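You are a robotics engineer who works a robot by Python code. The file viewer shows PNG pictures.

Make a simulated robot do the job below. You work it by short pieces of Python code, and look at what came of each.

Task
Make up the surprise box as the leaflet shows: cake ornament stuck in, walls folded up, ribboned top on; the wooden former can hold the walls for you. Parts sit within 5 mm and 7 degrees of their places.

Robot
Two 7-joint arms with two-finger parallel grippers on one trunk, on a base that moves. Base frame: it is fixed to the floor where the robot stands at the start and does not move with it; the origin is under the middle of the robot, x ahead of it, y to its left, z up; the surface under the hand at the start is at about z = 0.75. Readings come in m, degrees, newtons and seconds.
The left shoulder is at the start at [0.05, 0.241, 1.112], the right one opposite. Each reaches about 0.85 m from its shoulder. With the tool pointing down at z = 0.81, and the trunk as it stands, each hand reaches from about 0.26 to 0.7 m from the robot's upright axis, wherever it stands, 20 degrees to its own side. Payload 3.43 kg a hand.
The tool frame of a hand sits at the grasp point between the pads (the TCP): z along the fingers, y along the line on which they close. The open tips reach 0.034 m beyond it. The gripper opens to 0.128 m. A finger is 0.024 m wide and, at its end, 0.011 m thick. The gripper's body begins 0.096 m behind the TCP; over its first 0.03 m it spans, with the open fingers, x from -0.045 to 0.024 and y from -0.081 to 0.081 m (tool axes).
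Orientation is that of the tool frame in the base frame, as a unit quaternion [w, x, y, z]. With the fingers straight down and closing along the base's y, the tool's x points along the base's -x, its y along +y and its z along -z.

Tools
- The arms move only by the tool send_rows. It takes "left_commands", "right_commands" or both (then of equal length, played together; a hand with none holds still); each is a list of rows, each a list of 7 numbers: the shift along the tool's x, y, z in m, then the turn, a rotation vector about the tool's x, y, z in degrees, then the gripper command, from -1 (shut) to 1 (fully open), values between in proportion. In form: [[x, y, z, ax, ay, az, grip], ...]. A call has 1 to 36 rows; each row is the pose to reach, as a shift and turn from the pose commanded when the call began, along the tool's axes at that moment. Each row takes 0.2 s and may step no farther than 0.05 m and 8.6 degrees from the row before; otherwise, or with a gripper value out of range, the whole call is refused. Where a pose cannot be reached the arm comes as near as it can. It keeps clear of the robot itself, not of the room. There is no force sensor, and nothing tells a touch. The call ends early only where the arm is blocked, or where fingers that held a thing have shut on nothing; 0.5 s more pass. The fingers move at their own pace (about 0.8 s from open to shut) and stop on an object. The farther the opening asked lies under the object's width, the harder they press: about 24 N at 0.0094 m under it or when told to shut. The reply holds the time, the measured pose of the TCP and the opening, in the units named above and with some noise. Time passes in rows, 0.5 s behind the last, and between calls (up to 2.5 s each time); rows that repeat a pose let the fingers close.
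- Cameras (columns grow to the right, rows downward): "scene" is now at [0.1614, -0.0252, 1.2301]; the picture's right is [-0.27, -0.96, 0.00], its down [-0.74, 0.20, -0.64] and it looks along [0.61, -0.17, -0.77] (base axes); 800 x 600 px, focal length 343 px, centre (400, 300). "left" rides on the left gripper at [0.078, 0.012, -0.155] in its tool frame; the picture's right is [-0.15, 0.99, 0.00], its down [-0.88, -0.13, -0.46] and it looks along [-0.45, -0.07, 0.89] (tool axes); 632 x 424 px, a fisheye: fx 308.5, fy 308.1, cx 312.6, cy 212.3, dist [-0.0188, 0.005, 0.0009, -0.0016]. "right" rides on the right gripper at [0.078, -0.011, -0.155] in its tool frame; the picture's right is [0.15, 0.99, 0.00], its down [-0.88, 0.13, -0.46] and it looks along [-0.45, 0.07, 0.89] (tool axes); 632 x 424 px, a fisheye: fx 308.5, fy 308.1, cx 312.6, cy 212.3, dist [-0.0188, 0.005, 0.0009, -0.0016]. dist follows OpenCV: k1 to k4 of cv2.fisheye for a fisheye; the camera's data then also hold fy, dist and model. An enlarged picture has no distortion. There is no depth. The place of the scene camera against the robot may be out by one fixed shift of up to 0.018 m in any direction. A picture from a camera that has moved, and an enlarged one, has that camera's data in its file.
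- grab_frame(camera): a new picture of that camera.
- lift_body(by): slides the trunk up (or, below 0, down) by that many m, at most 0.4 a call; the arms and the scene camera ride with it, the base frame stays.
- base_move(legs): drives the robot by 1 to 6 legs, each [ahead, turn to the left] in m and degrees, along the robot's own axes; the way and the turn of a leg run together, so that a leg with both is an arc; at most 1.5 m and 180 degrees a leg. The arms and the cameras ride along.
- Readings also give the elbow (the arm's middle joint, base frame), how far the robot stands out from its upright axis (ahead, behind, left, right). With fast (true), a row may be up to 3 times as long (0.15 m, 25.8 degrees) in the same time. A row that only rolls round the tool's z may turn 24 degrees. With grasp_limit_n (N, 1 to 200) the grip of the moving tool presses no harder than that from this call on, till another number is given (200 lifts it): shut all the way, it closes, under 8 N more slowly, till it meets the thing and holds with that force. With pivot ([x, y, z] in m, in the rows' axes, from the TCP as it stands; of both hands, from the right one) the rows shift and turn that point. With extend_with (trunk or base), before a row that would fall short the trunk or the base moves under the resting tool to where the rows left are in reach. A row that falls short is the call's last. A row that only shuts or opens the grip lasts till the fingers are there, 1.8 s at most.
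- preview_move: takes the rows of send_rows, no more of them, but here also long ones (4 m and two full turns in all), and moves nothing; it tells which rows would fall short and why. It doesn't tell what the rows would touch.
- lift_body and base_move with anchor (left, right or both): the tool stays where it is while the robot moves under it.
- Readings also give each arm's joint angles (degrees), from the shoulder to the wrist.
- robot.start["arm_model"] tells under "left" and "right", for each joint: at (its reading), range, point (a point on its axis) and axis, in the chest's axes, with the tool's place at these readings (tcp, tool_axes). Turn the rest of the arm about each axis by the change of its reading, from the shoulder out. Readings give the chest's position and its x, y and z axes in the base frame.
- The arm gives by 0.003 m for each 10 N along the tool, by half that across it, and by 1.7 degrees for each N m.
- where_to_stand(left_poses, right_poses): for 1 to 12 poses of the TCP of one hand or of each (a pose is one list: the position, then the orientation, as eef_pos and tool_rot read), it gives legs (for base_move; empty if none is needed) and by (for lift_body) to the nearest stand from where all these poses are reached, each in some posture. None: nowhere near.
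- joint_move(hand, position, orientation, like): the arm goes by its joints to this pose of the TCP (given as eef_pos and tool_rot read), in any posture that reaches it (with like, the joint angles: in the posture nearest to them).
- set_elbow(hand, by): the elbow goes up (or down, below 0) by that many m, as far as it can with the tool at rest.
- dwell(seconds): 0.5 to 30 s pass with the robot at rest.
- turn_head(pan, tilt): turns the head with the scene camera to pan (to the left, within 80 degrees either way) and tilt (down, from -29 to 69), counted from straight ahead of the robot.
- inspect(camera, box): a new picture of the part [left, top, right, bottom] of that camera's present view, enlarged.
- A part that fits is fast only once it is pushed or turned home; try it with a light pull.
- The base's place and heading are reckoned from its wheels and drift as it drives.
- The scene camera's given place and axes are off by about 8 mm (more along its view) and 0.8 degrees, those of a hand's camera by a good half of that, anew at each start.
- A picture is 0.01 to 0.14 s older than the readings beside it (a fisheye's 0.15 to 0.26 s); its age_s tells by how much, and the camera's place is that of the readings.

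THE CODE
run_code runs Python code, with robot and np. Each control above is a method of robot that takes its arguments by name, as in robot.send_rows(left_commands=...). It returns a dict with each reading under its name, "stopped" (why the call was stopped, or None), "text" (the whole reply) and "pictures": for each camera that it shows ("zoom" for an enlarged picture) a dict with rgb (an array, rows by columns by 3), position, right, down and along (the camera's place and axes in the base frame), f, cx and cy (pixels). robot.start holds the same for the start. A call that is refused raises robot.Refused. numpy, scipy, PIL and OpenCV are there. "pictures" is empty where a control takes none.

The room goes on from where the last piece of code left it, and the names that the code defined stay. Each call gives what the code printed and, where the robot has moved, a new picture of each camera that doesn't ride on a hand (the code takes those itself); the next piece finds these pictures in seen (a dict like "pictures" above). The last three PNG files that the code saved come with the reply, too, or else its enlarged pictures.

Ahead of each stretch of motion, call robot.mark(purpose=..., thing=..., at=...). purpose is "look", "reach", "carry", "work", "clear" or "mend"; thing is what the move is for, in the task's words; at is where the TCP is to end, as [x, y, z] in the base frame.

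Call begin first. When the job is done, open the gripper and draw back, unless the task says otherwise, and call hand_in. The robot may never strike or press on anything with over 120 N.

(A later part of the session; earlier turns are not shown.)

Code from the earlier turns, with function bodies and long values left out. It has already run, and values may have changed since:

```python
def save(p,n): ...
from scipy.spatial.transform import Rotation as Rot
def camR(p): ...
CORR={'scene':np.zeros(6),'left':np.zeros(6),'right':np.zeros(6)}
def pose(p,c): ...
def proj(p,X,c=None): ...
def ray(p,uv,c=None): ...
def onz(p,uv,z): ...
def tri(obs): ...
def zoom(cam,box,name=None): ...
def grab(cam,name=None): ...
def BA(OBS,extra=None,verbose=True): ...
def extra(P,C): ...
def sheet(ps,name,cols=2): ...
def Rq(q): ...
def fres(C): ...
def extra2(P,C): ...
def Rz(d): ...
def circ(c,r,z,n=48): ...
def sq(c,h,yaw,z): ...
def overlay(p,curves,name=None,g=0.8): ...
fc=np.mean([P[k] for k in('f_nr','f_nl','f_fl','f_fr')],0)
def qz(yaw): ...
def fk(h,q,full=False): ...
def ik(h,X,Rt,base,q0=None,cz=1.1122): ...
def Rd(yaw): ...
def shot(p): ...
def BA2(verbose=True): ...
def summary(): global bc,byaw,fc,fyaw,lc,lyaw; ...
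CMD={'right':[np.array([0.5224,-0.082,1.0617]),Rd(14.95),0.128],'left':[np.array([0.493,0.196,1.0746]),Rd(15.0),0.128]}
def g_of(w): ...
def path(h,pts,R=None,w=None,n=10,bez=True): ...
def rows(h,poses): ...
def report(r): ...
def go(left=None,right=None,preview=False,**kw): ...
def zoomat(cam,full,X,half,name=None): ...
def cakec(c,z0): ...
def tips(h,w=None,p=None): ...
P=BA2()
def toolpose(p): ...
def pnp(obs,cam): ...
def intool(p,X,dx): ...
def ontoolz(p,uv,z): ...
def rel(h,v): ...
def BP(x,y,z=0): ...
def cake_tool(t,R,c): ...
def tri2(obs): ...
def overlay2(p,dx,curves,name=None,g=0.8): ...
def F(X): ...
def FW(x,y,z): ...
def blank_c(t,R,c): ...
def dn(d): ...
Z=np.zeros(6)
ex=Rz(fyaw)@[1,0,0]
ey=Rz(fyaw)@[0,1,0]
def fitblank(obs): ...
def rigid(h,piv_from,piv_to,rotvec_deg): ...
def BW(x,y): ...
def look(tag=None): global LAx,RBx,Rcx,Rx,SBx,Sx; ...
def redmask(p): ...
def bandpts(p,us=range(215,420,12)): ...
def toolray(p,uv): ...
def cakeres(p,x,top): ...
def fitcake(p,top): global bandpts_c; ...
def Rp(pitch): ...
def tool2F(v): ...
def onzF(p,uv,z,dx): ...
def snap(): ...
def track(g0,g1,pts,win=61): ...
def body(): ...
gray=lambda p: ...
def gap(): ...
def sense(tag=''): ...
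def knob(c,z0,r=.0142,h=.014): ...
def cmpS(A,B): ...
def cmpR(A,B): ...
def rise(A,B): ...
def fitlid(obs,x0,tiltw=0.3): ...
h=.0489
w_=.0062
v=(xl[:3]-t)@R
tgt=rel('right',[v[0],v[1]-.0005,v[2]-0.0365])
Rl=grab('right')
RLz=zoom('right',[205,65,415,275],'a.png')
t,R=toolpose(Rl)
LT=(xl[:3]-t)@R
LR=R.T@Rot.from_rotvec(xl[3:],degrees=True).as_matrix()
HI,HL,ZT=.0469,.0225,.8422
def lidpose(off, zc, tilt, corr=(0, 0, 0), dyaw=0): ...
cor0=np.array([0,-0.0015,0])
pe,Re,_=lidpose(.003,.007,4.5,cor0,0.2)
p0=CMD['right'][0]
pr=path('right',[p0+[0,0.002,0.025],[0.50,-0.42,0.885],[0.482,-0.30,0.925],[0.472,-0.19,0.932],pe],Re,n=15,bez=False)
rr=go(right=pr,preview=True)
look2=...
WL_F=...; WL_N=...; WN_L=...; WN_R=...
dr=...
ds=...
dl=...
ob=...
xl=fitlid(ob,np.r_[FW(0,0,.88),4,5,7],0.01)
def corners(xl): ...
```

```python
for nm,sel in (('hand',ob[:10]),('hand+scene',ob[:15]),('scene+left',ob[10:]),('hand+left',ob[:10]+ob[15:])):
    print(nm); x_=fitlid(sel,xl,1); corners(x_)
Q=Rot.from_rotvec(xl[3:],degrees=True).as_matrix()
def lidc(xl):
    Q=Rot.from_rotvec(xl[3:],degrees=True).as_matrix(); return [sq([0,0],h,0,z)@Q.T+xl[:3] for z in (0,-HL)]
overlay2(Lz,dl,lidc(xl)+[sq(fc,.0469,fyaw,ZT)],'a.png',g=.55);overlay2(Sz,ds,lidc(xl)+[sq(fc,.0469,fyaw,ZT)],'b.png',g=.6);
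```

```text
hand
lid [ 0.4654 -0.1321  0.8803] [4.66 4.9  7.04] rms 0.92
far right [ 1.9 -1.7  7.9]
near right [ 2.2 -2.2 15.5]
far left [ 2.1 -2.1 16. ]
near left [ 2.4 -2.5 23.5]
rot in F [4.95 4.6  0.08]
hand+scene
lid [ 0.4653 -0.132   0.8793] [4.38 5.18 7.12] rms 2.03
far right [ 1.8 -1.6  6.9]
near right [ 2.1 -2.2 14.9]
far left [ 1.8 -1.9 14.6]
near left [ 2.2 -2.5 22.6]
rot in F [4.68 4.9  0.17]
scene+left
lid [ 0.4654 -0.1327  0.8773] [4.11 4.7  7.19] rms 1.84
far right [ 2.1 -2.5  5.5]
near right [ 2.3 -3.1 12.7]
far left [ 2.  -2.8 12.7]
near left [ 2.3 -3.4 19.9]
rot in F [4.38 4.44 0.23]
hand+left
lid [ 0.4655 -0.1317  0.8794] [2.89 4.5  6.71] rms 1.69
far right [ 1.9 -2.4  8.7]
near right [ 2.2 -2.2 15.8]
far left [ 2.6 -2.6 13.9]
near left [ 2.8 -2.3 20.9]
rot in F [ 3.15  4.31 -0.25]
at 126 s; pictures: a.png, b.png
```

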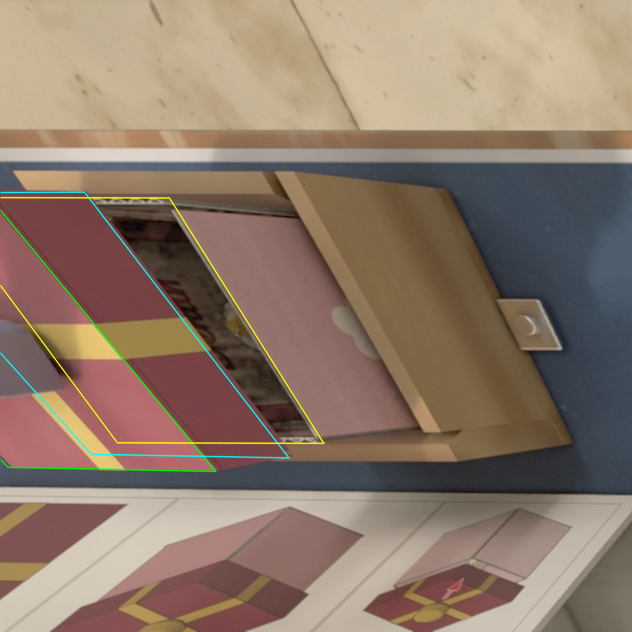

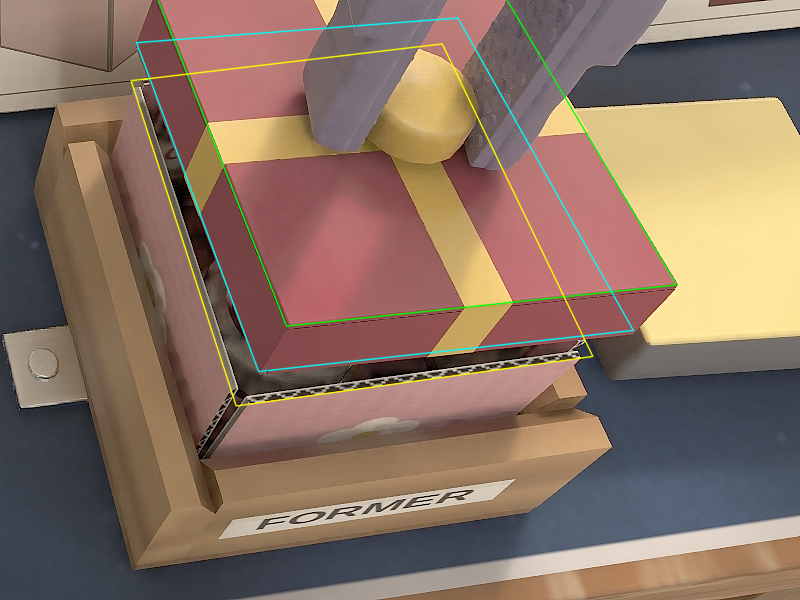

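```python
cor=np.array([0.001,-0.0023,0.001])
pr=[lidpose(o,z,4.5,cor,0.1) for o,z in ((.0026,.0052),(.0034,.003),(.0034,0),(.0032,-.0028),(.002,-.0038),(0,-.0038),(-.0014,-.0038),(-.0024,-.0038))]
r=go(right=pr); robot.dwell(seconds=0.5); x,e=body(); print(x.round(3)); look2()
```

```text
stopped None t 127.5 chest [0.0919, 0.0128, 1.1116]
left cmd [0.47 0.44 1.05] meas [0.4701, 0.4386, 1.0515] d [ 0.1 -1.4  1.5] rot [ 0.    0.   -0.05] w 0.1281 [115.1, 52.2, -93.5, 88.2, -74.8, 106.7, -142.1]
right cmd [ 0.4652 -0.1336  0.9057] meas [0.4653, -0.1349, 0.9056] d [ 0.1301 -1.283  -0.1162] rot [ 0.1   0.04 -0.09] w 0.0265 [92.9, 67.1, -87.0, 130.8, -79.7, 90.7, -94.4]
[ 0.038 -0.021 -0.925  0.021  0.042  0.004]
tool [ 0.0034 -0.0049  0.9047] cmd [ 0.0035 -0.0055  0.9057]
at 128 s; pictures: scene, a.png, b.png, c.png
```

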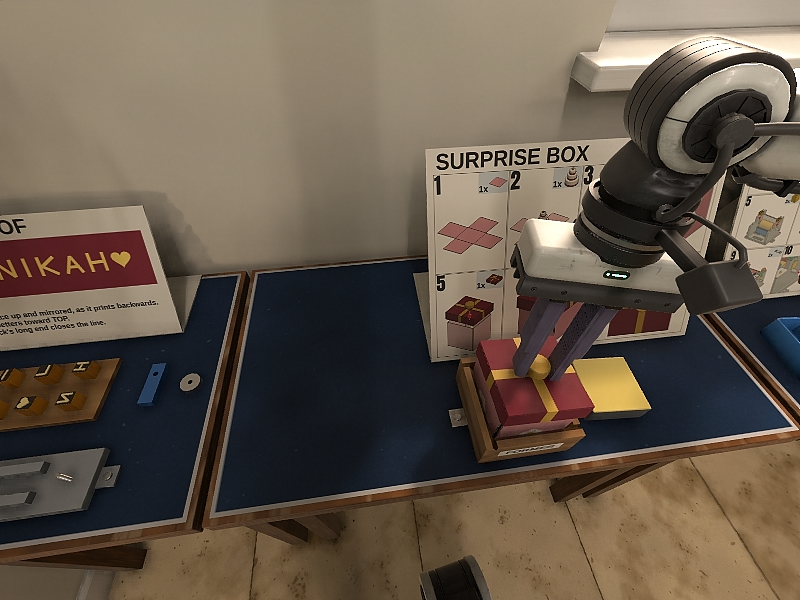

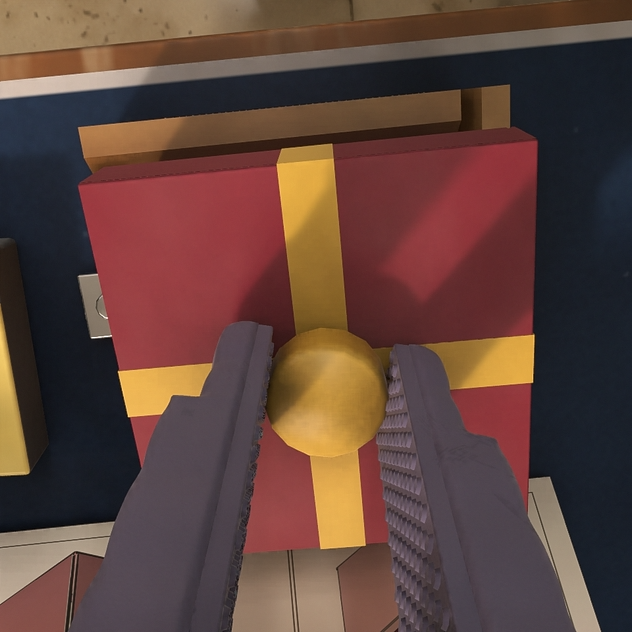

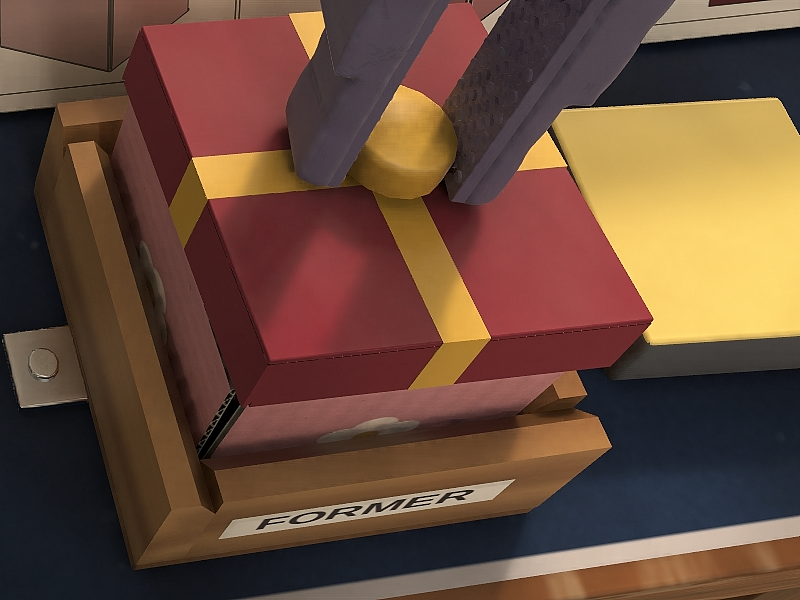

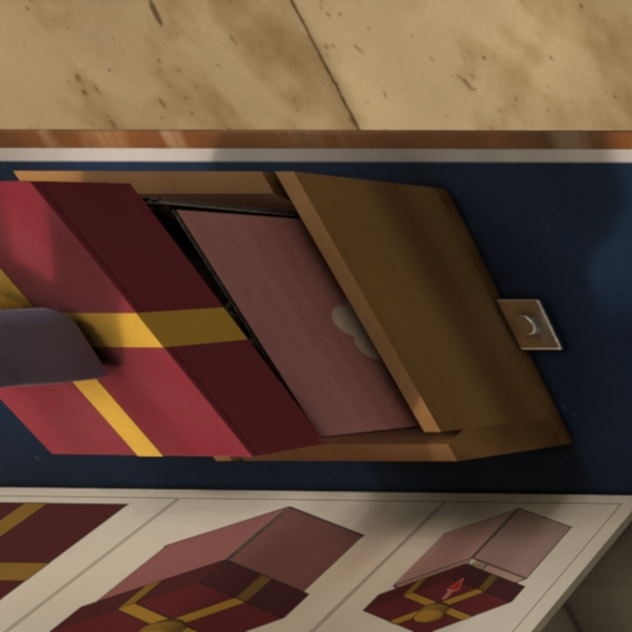

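```python
HL2=.0236
dr=pnp([(RLz,P['f_nr'],(78,128)),(RLz,P['f_nl'],(511,85)),(RLz,P['st_fl'],(29,475))],'right')
ob=[(RLz,dr,(v[0],v[1],-HL2 if v[2] else 0),uv) for _,_,v,uv in ob[:10]]+[(Sz,ds,(-h,-h,0),(654,319)),(Sz,ds,(-h,h,0),(268,360)),(Sz,ds,(-h,h,-HL2),(243,407)),(Sz,ds,(-h,-h,-HL2),(609,366)),(Sz,ds,(h,h,-HL2),(122,75)),(Sz,ds,(h,h,0),(140,27)),(Sz,ds,(h,-h,0),(471,3)),(Lz,dl,(-h,h,-HL2),(133,183)),(Lz,dl,(-h,h,0),(32,182)),(Lz,dl,(h,h,-HL2),(322,443)),(Lz,dl,(h,h,0),(249,458))]
for nm,sel in (('hand',ob[:10]),('all',ob),('scene+left',ob[10:])):
    print(nm); x_=fitlid(sel,xl,1); corners(x_)
```

```text
pnp [-0.1493 -0.4817 -0.3474] [ 0.0526  0.0255 -0.0231] rms 0.2956477931030249
hand
lid [ 0.4609 -0.13    0.8683] [4.61 4.7  7.08] rms 0.83
far right [-2.2  0.9 -3.9]
near right [-2.   0.4  3.3]
far left [-2.1  0.6  4.1]
near left [-1.8  0.1 11.3]
rot in F [4.88 4.41 0.12]
all
lid [ 0.4611 -0.1298  0.868 ] [3.87 4.66 6.92] rms 1.3
far right [-2.1  0.6 -3.5]
near right [-1.8  0.4  3.7]
far left [-1.8  0.4  3.2]
near left [-1.5  0.2 10.5]
rot in F [ 4.14  4.41 -0.04]
scene+left
lid [ 0.4613 -0.1297  0.8681] [3.84 4.66 6.98] rms 1.21
far right [-1.8  0.7 -3.4]
near right [-1.5  0.4  3.8]
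far left [-1.5  0.5  3.3]
near left [-1.3  0.2 10.5]
rot in F [4.11 4.41 0.02]
at 128 s; pictures: none, as the robot has not moved
```

```python
cor=np.array([0.001,-0.0005,0.001])
pr=[lidpose(-.0024,z,tl,cor,0.1) for z,tl in ((-.0038,4.5),(-.0038,4.1),(-.0038,3.3),(-.004,2.4),(-.0042,1.5),(-.0046,.7),(-.005,.2),(-.0055,0))]
r=go(right=pr); robot.dwell(seconds=0.5); x,e=body(); print(x.round(3)); look2()
```

```text
stopped None t 130.0 chest [0.0919, 0.0129, 1.1116]
left cmd [0.47 0.44 1.05] meas [0.4701, 0.4386, 1.0515] d [ 0.1 -1.4  1.5] rot [ 0.    0.   -0.05] w 0.1281 [115.1, 52.2, -93.5, 88.2, -74.8, 106.7, -142.1]
right cmd [ 0.4594 -0.1275  0.8971] meas [0.4604, -0.1279, 0.8971] d [ 0.9523 -0.3753  0.0179] rot [ 0.42  0.2  -0.19] w 0.0265 [93.0, 63.6, -88.1, 134.9, -85.5, 92.0, -87.2]
[ 0.085  0.109 -0.95  -0.11   0.093  0.005]
tool [-0.0013  0.0007  0.8982] cmd [-0.0014  0.0012  0.8971]
at 131 s; pictures: scene, a.png, b.png, c.png
```

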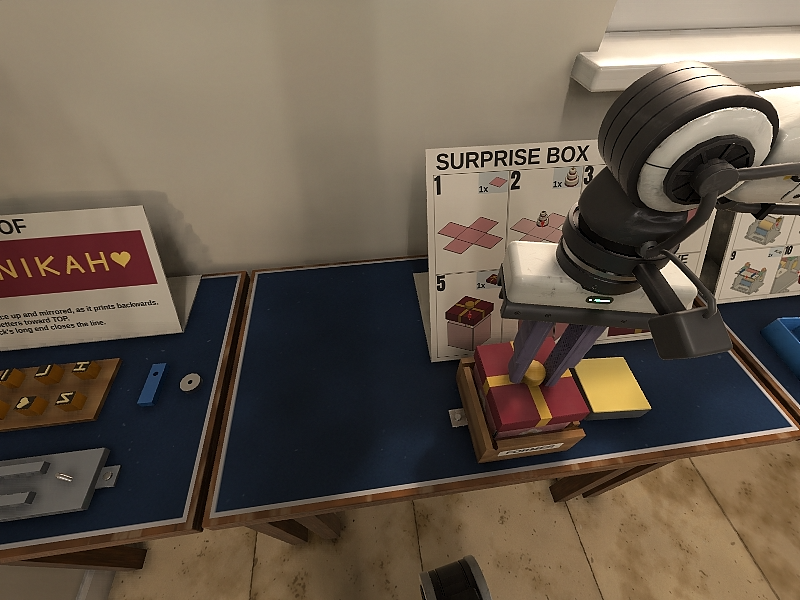

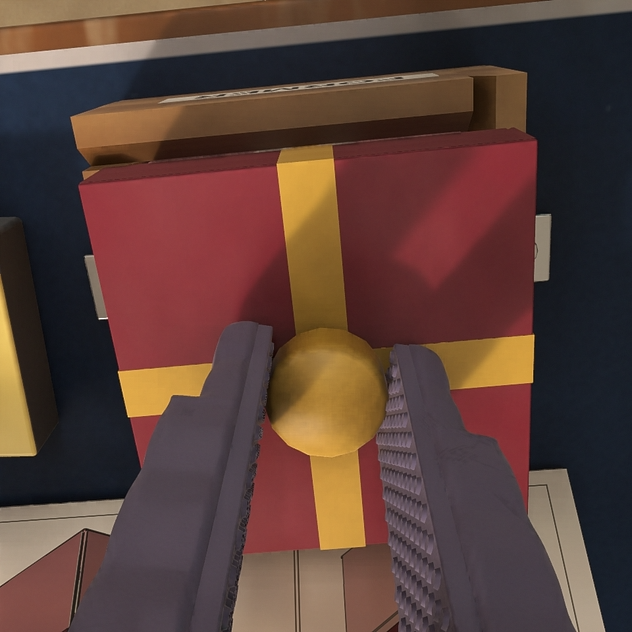

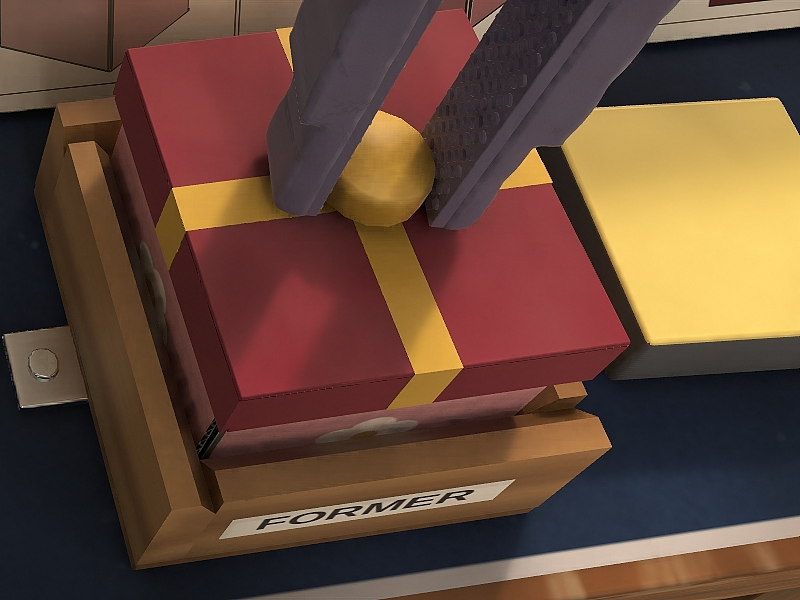

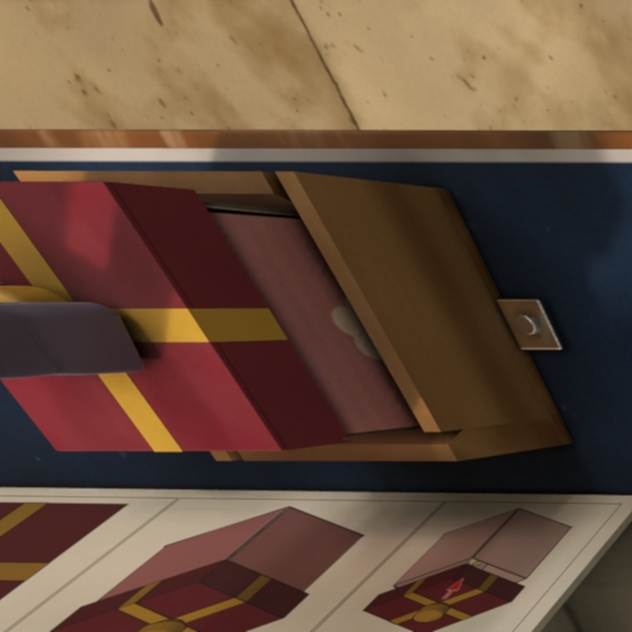

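```python
pr=[lidpose(o,z,0,cor,0.1) for o,z in ((-.0016,-.0068),(-.0006,-.010),(0,-.014),(0,-.018),(0,-.021),(0,-.0235),(0,-.0255))]
robot.mark(purpose='work',thing='ribboned top',at=[float(v) for v in pr[4][0]])
r=go(right=pr); robot.dwell(seconds=0.8); x,e=body(); print(x.round(3),'press %.1f N'%((0.04-x[4])/.0535)); look2(); Sz_p,Lz_p=Sz,Lz
```

```text
stopped None t 132.1 chest [0.092, 0.0118, 1.1112]
left cmd [0.47 0.44 1.05] meas [0.4695, 0.4385, 1.0518] d [-0.5 -1.5  1.8] rot [-0.1  -0.13 -0.05] w 0.1281 [115.0, 52.2, -93.5, 88.2, -74.8, 106.6, -142.1]
right cmd [ 0.4621 -0.1296  0.8771] meas [0.4621, -0.1294, 0.8818] d [-0.021   0.216   4.7179] rot [ 0.2   0.21 -0.08] w 0.0265 [90.7, 63.9, -89.5, 134.8, -88.8, 90.5, -87.6]
[-0.686  0.105 -0.788 -0.104 -0.733  0.005] press 14.5 N
tool [ 0.0007 -0.0021  0.8808] cmd [ 0.001  -0.0012  0.8771]
at 133 s; pictures: scene, a.png, b.png, c.png
```

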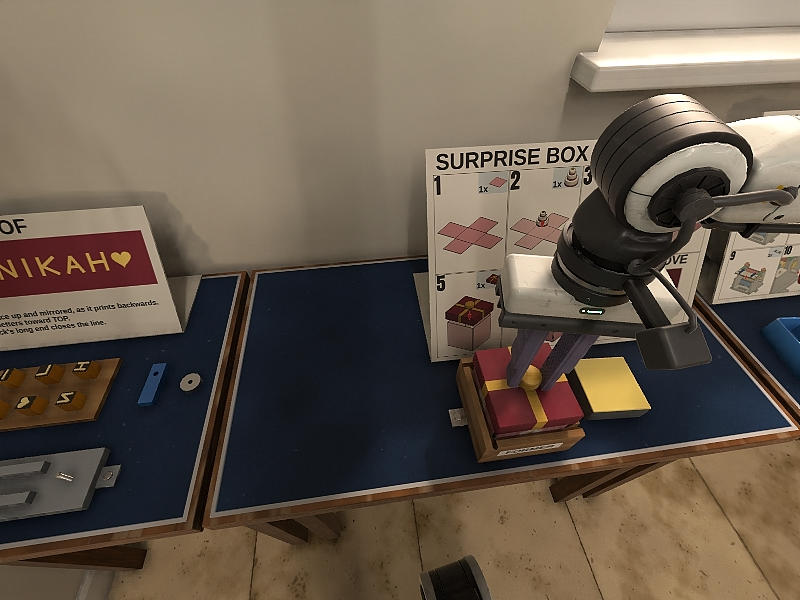

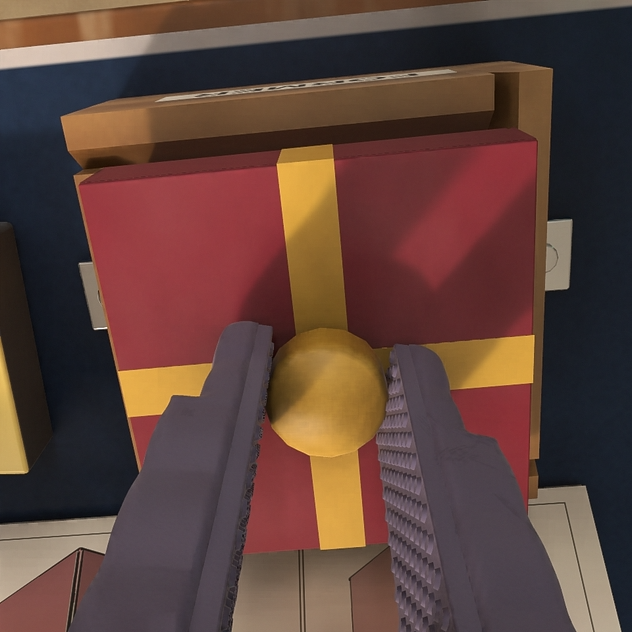

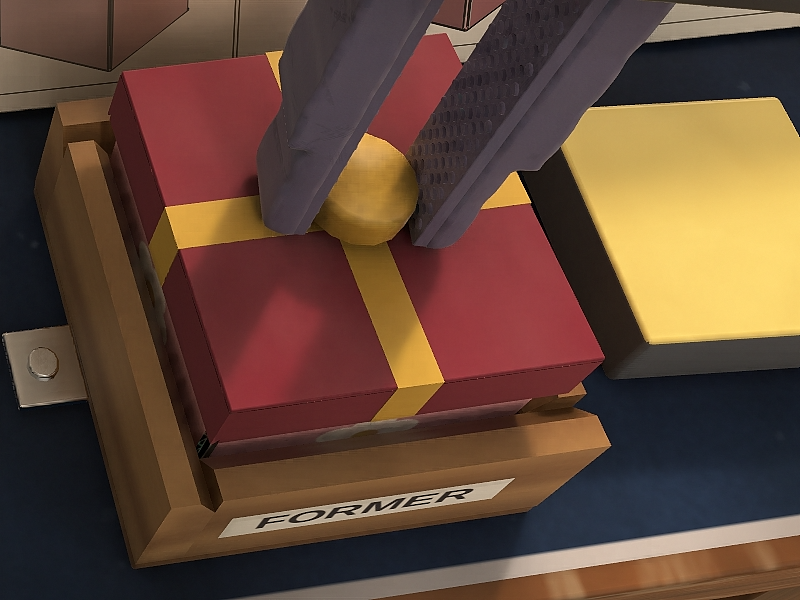

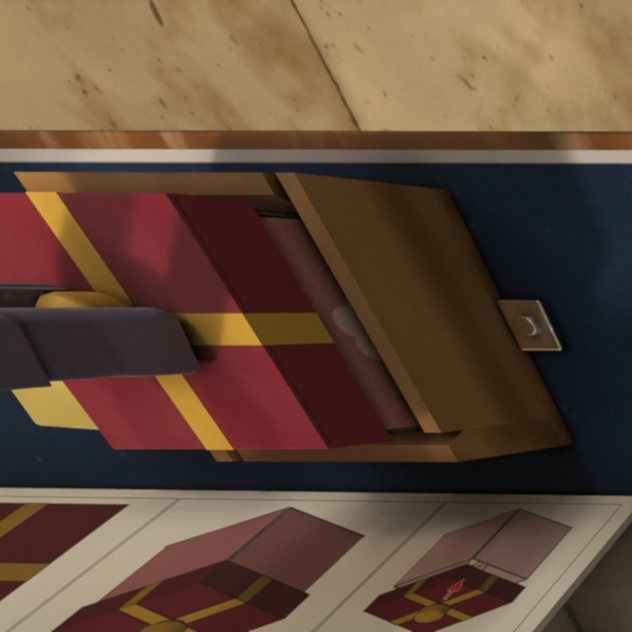

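```python
Rt=CMD['right'][1]; pb=CMD['right'][0].copy(); end=pb+[0.0,-0.06,0.13]
robot.mark(purpose='clear',thing='ribboned top',at=[float(v) for v in end])
pr=[(pb+[0,0,.002],Rt,0),(pb+[0,0,.003],Rt,0),(pb+[0,0,.003],Rt,0.055)]
for dy,dz,w in ((0,.008,.06),(0,.022,.068),(-.005,.044,.08),(-.018,.072,.09),(-.036,.10,.10),(-.053,.122,.105),(-.06,.13,.105)): pr.append((pb+[0,dy,dz],Rt,w))
r=go(right=pr); robot.dwell(seconds=2)
Sz=zoom('scene',[448,335,628,470],'a.png'); Lz=zoom('left',[0,88,66,154],'b.png'); Rx=grab('right'); Rz_=zoomat('right',Rx,FW(0,0,.83),85,'c.png')
```

```text
stopped None t 135.8 chest [0.0923, 0.0118, 1.1111]
left cmd [0.47 0.44 1.05] meas [0.4697, 0.4392, 1.0513] d [-0.3 -0.8  1.3] rot [-0.11 -0.01 -0.05] w 0.1281 [115.0, 52.3, -93.5, 88.3, -74.9, 106.6, -142.1]
right cmd [ 0.4621 -0.1896  1.0071] meas [0.4608, -0.1917, 1.007] d [-1.321  -2.084  -0.0821] rot [ 0.18 -0.13 -0.19] w 0.1053 [105.9, 73.6, -77.4, 130.8, -67.7, 107.5, -97.2]
at 138 s; pictures: scene, a.png, b.png, c.png
```

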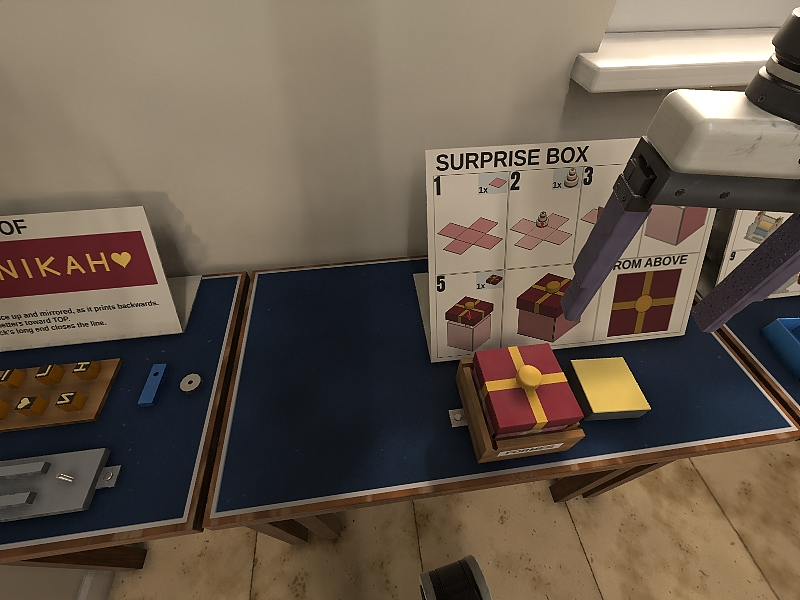

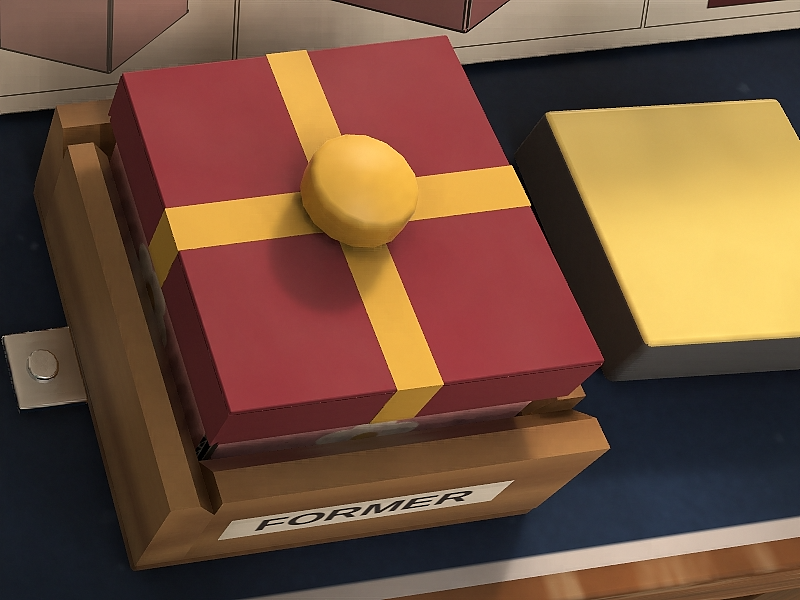

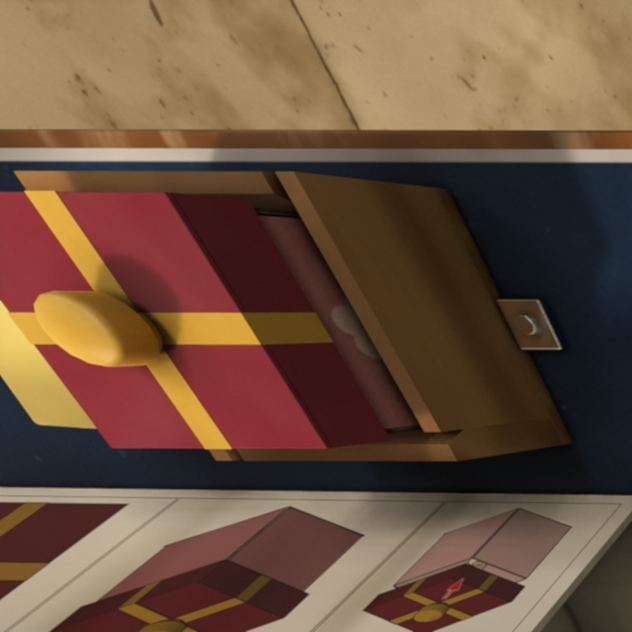

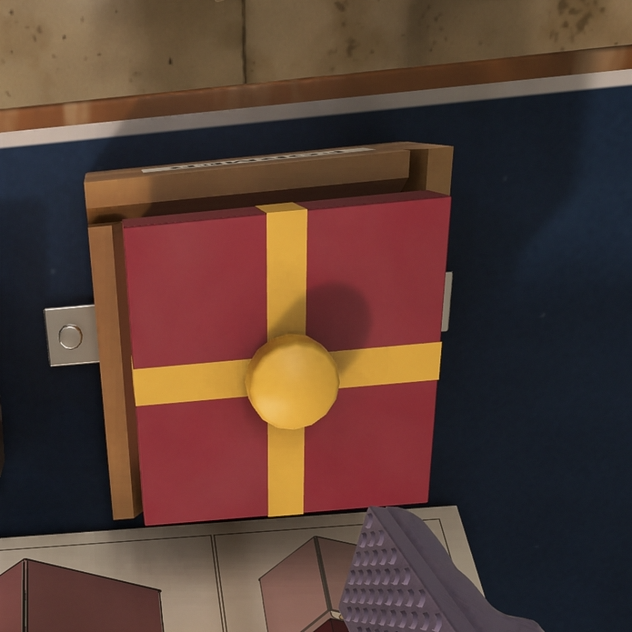

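```python
dr=pnp([(Rz_,P['f_nr'],(84,183)),(Rz_,P['f_nl'],(454,146)),(Rz_,P['f_fr'],(112,520)),(Rz_,P['br_n'],(453,271)),(Rz_,P['br_f'],(449,331))],'right')
ds=pnp([(Sz,P['f_nr'],(611,448)),(Sz,P['f_nl'],(171,510)),(Sz,P['f_fl'],(56,106)),(Sz,P['f_nl_b'],(134,571))],'scene')
xl=fitlid([(Rz_,dr,(-h,-h,0),(125,228)),(Rz_,dr,(-h,h,0),(451,196)),(Rz_,dr,(h,h,0),(428,502)),(Rz_,dr,(h,-h,0),(145,525)),(Sz,ds,(-h,-h,0),(604,361)),(Sz,ds,(-h,h,0),(230,411)),(Sz,ds,(h,h,0),(122,73)),(Sz,ds,(h,-h,0),(446,35)),(Lz,dl,(-h,h,0),(166,193)),(Lz,dl,(h,h,0),(324,449)),(Lz,dl,(h,-h,0),(109,448))],np.r_[FW(0,0,.844),0,0,7],0.01)
print('top centre in former axes',F(xl[:3]),'wall tops',ZT,'turn',round(xl[5]-fyaw,2))
```

```text
pnp [ 0.7738 -1.0097  0.5494] [ 0.0396  0.0239 -0.0813] rms 0.7177543164714504
pnp [ 0.3679  0.3792 -0.1828] [0.0126 0.0262 0.0332] rms 0.32973200323092533
lid [ 0.4612 -0.1285  0.8439] [ 0.06 -0.23  6.8 ] rms 0.74
top centre in former axes [0.0002 0.0001 0.8439] wall tops 0.8422 turn -0.16
at 138 s; pictures: none, as the robot has not moved
```

Request:
hand_in()

```text
Handed in.
```

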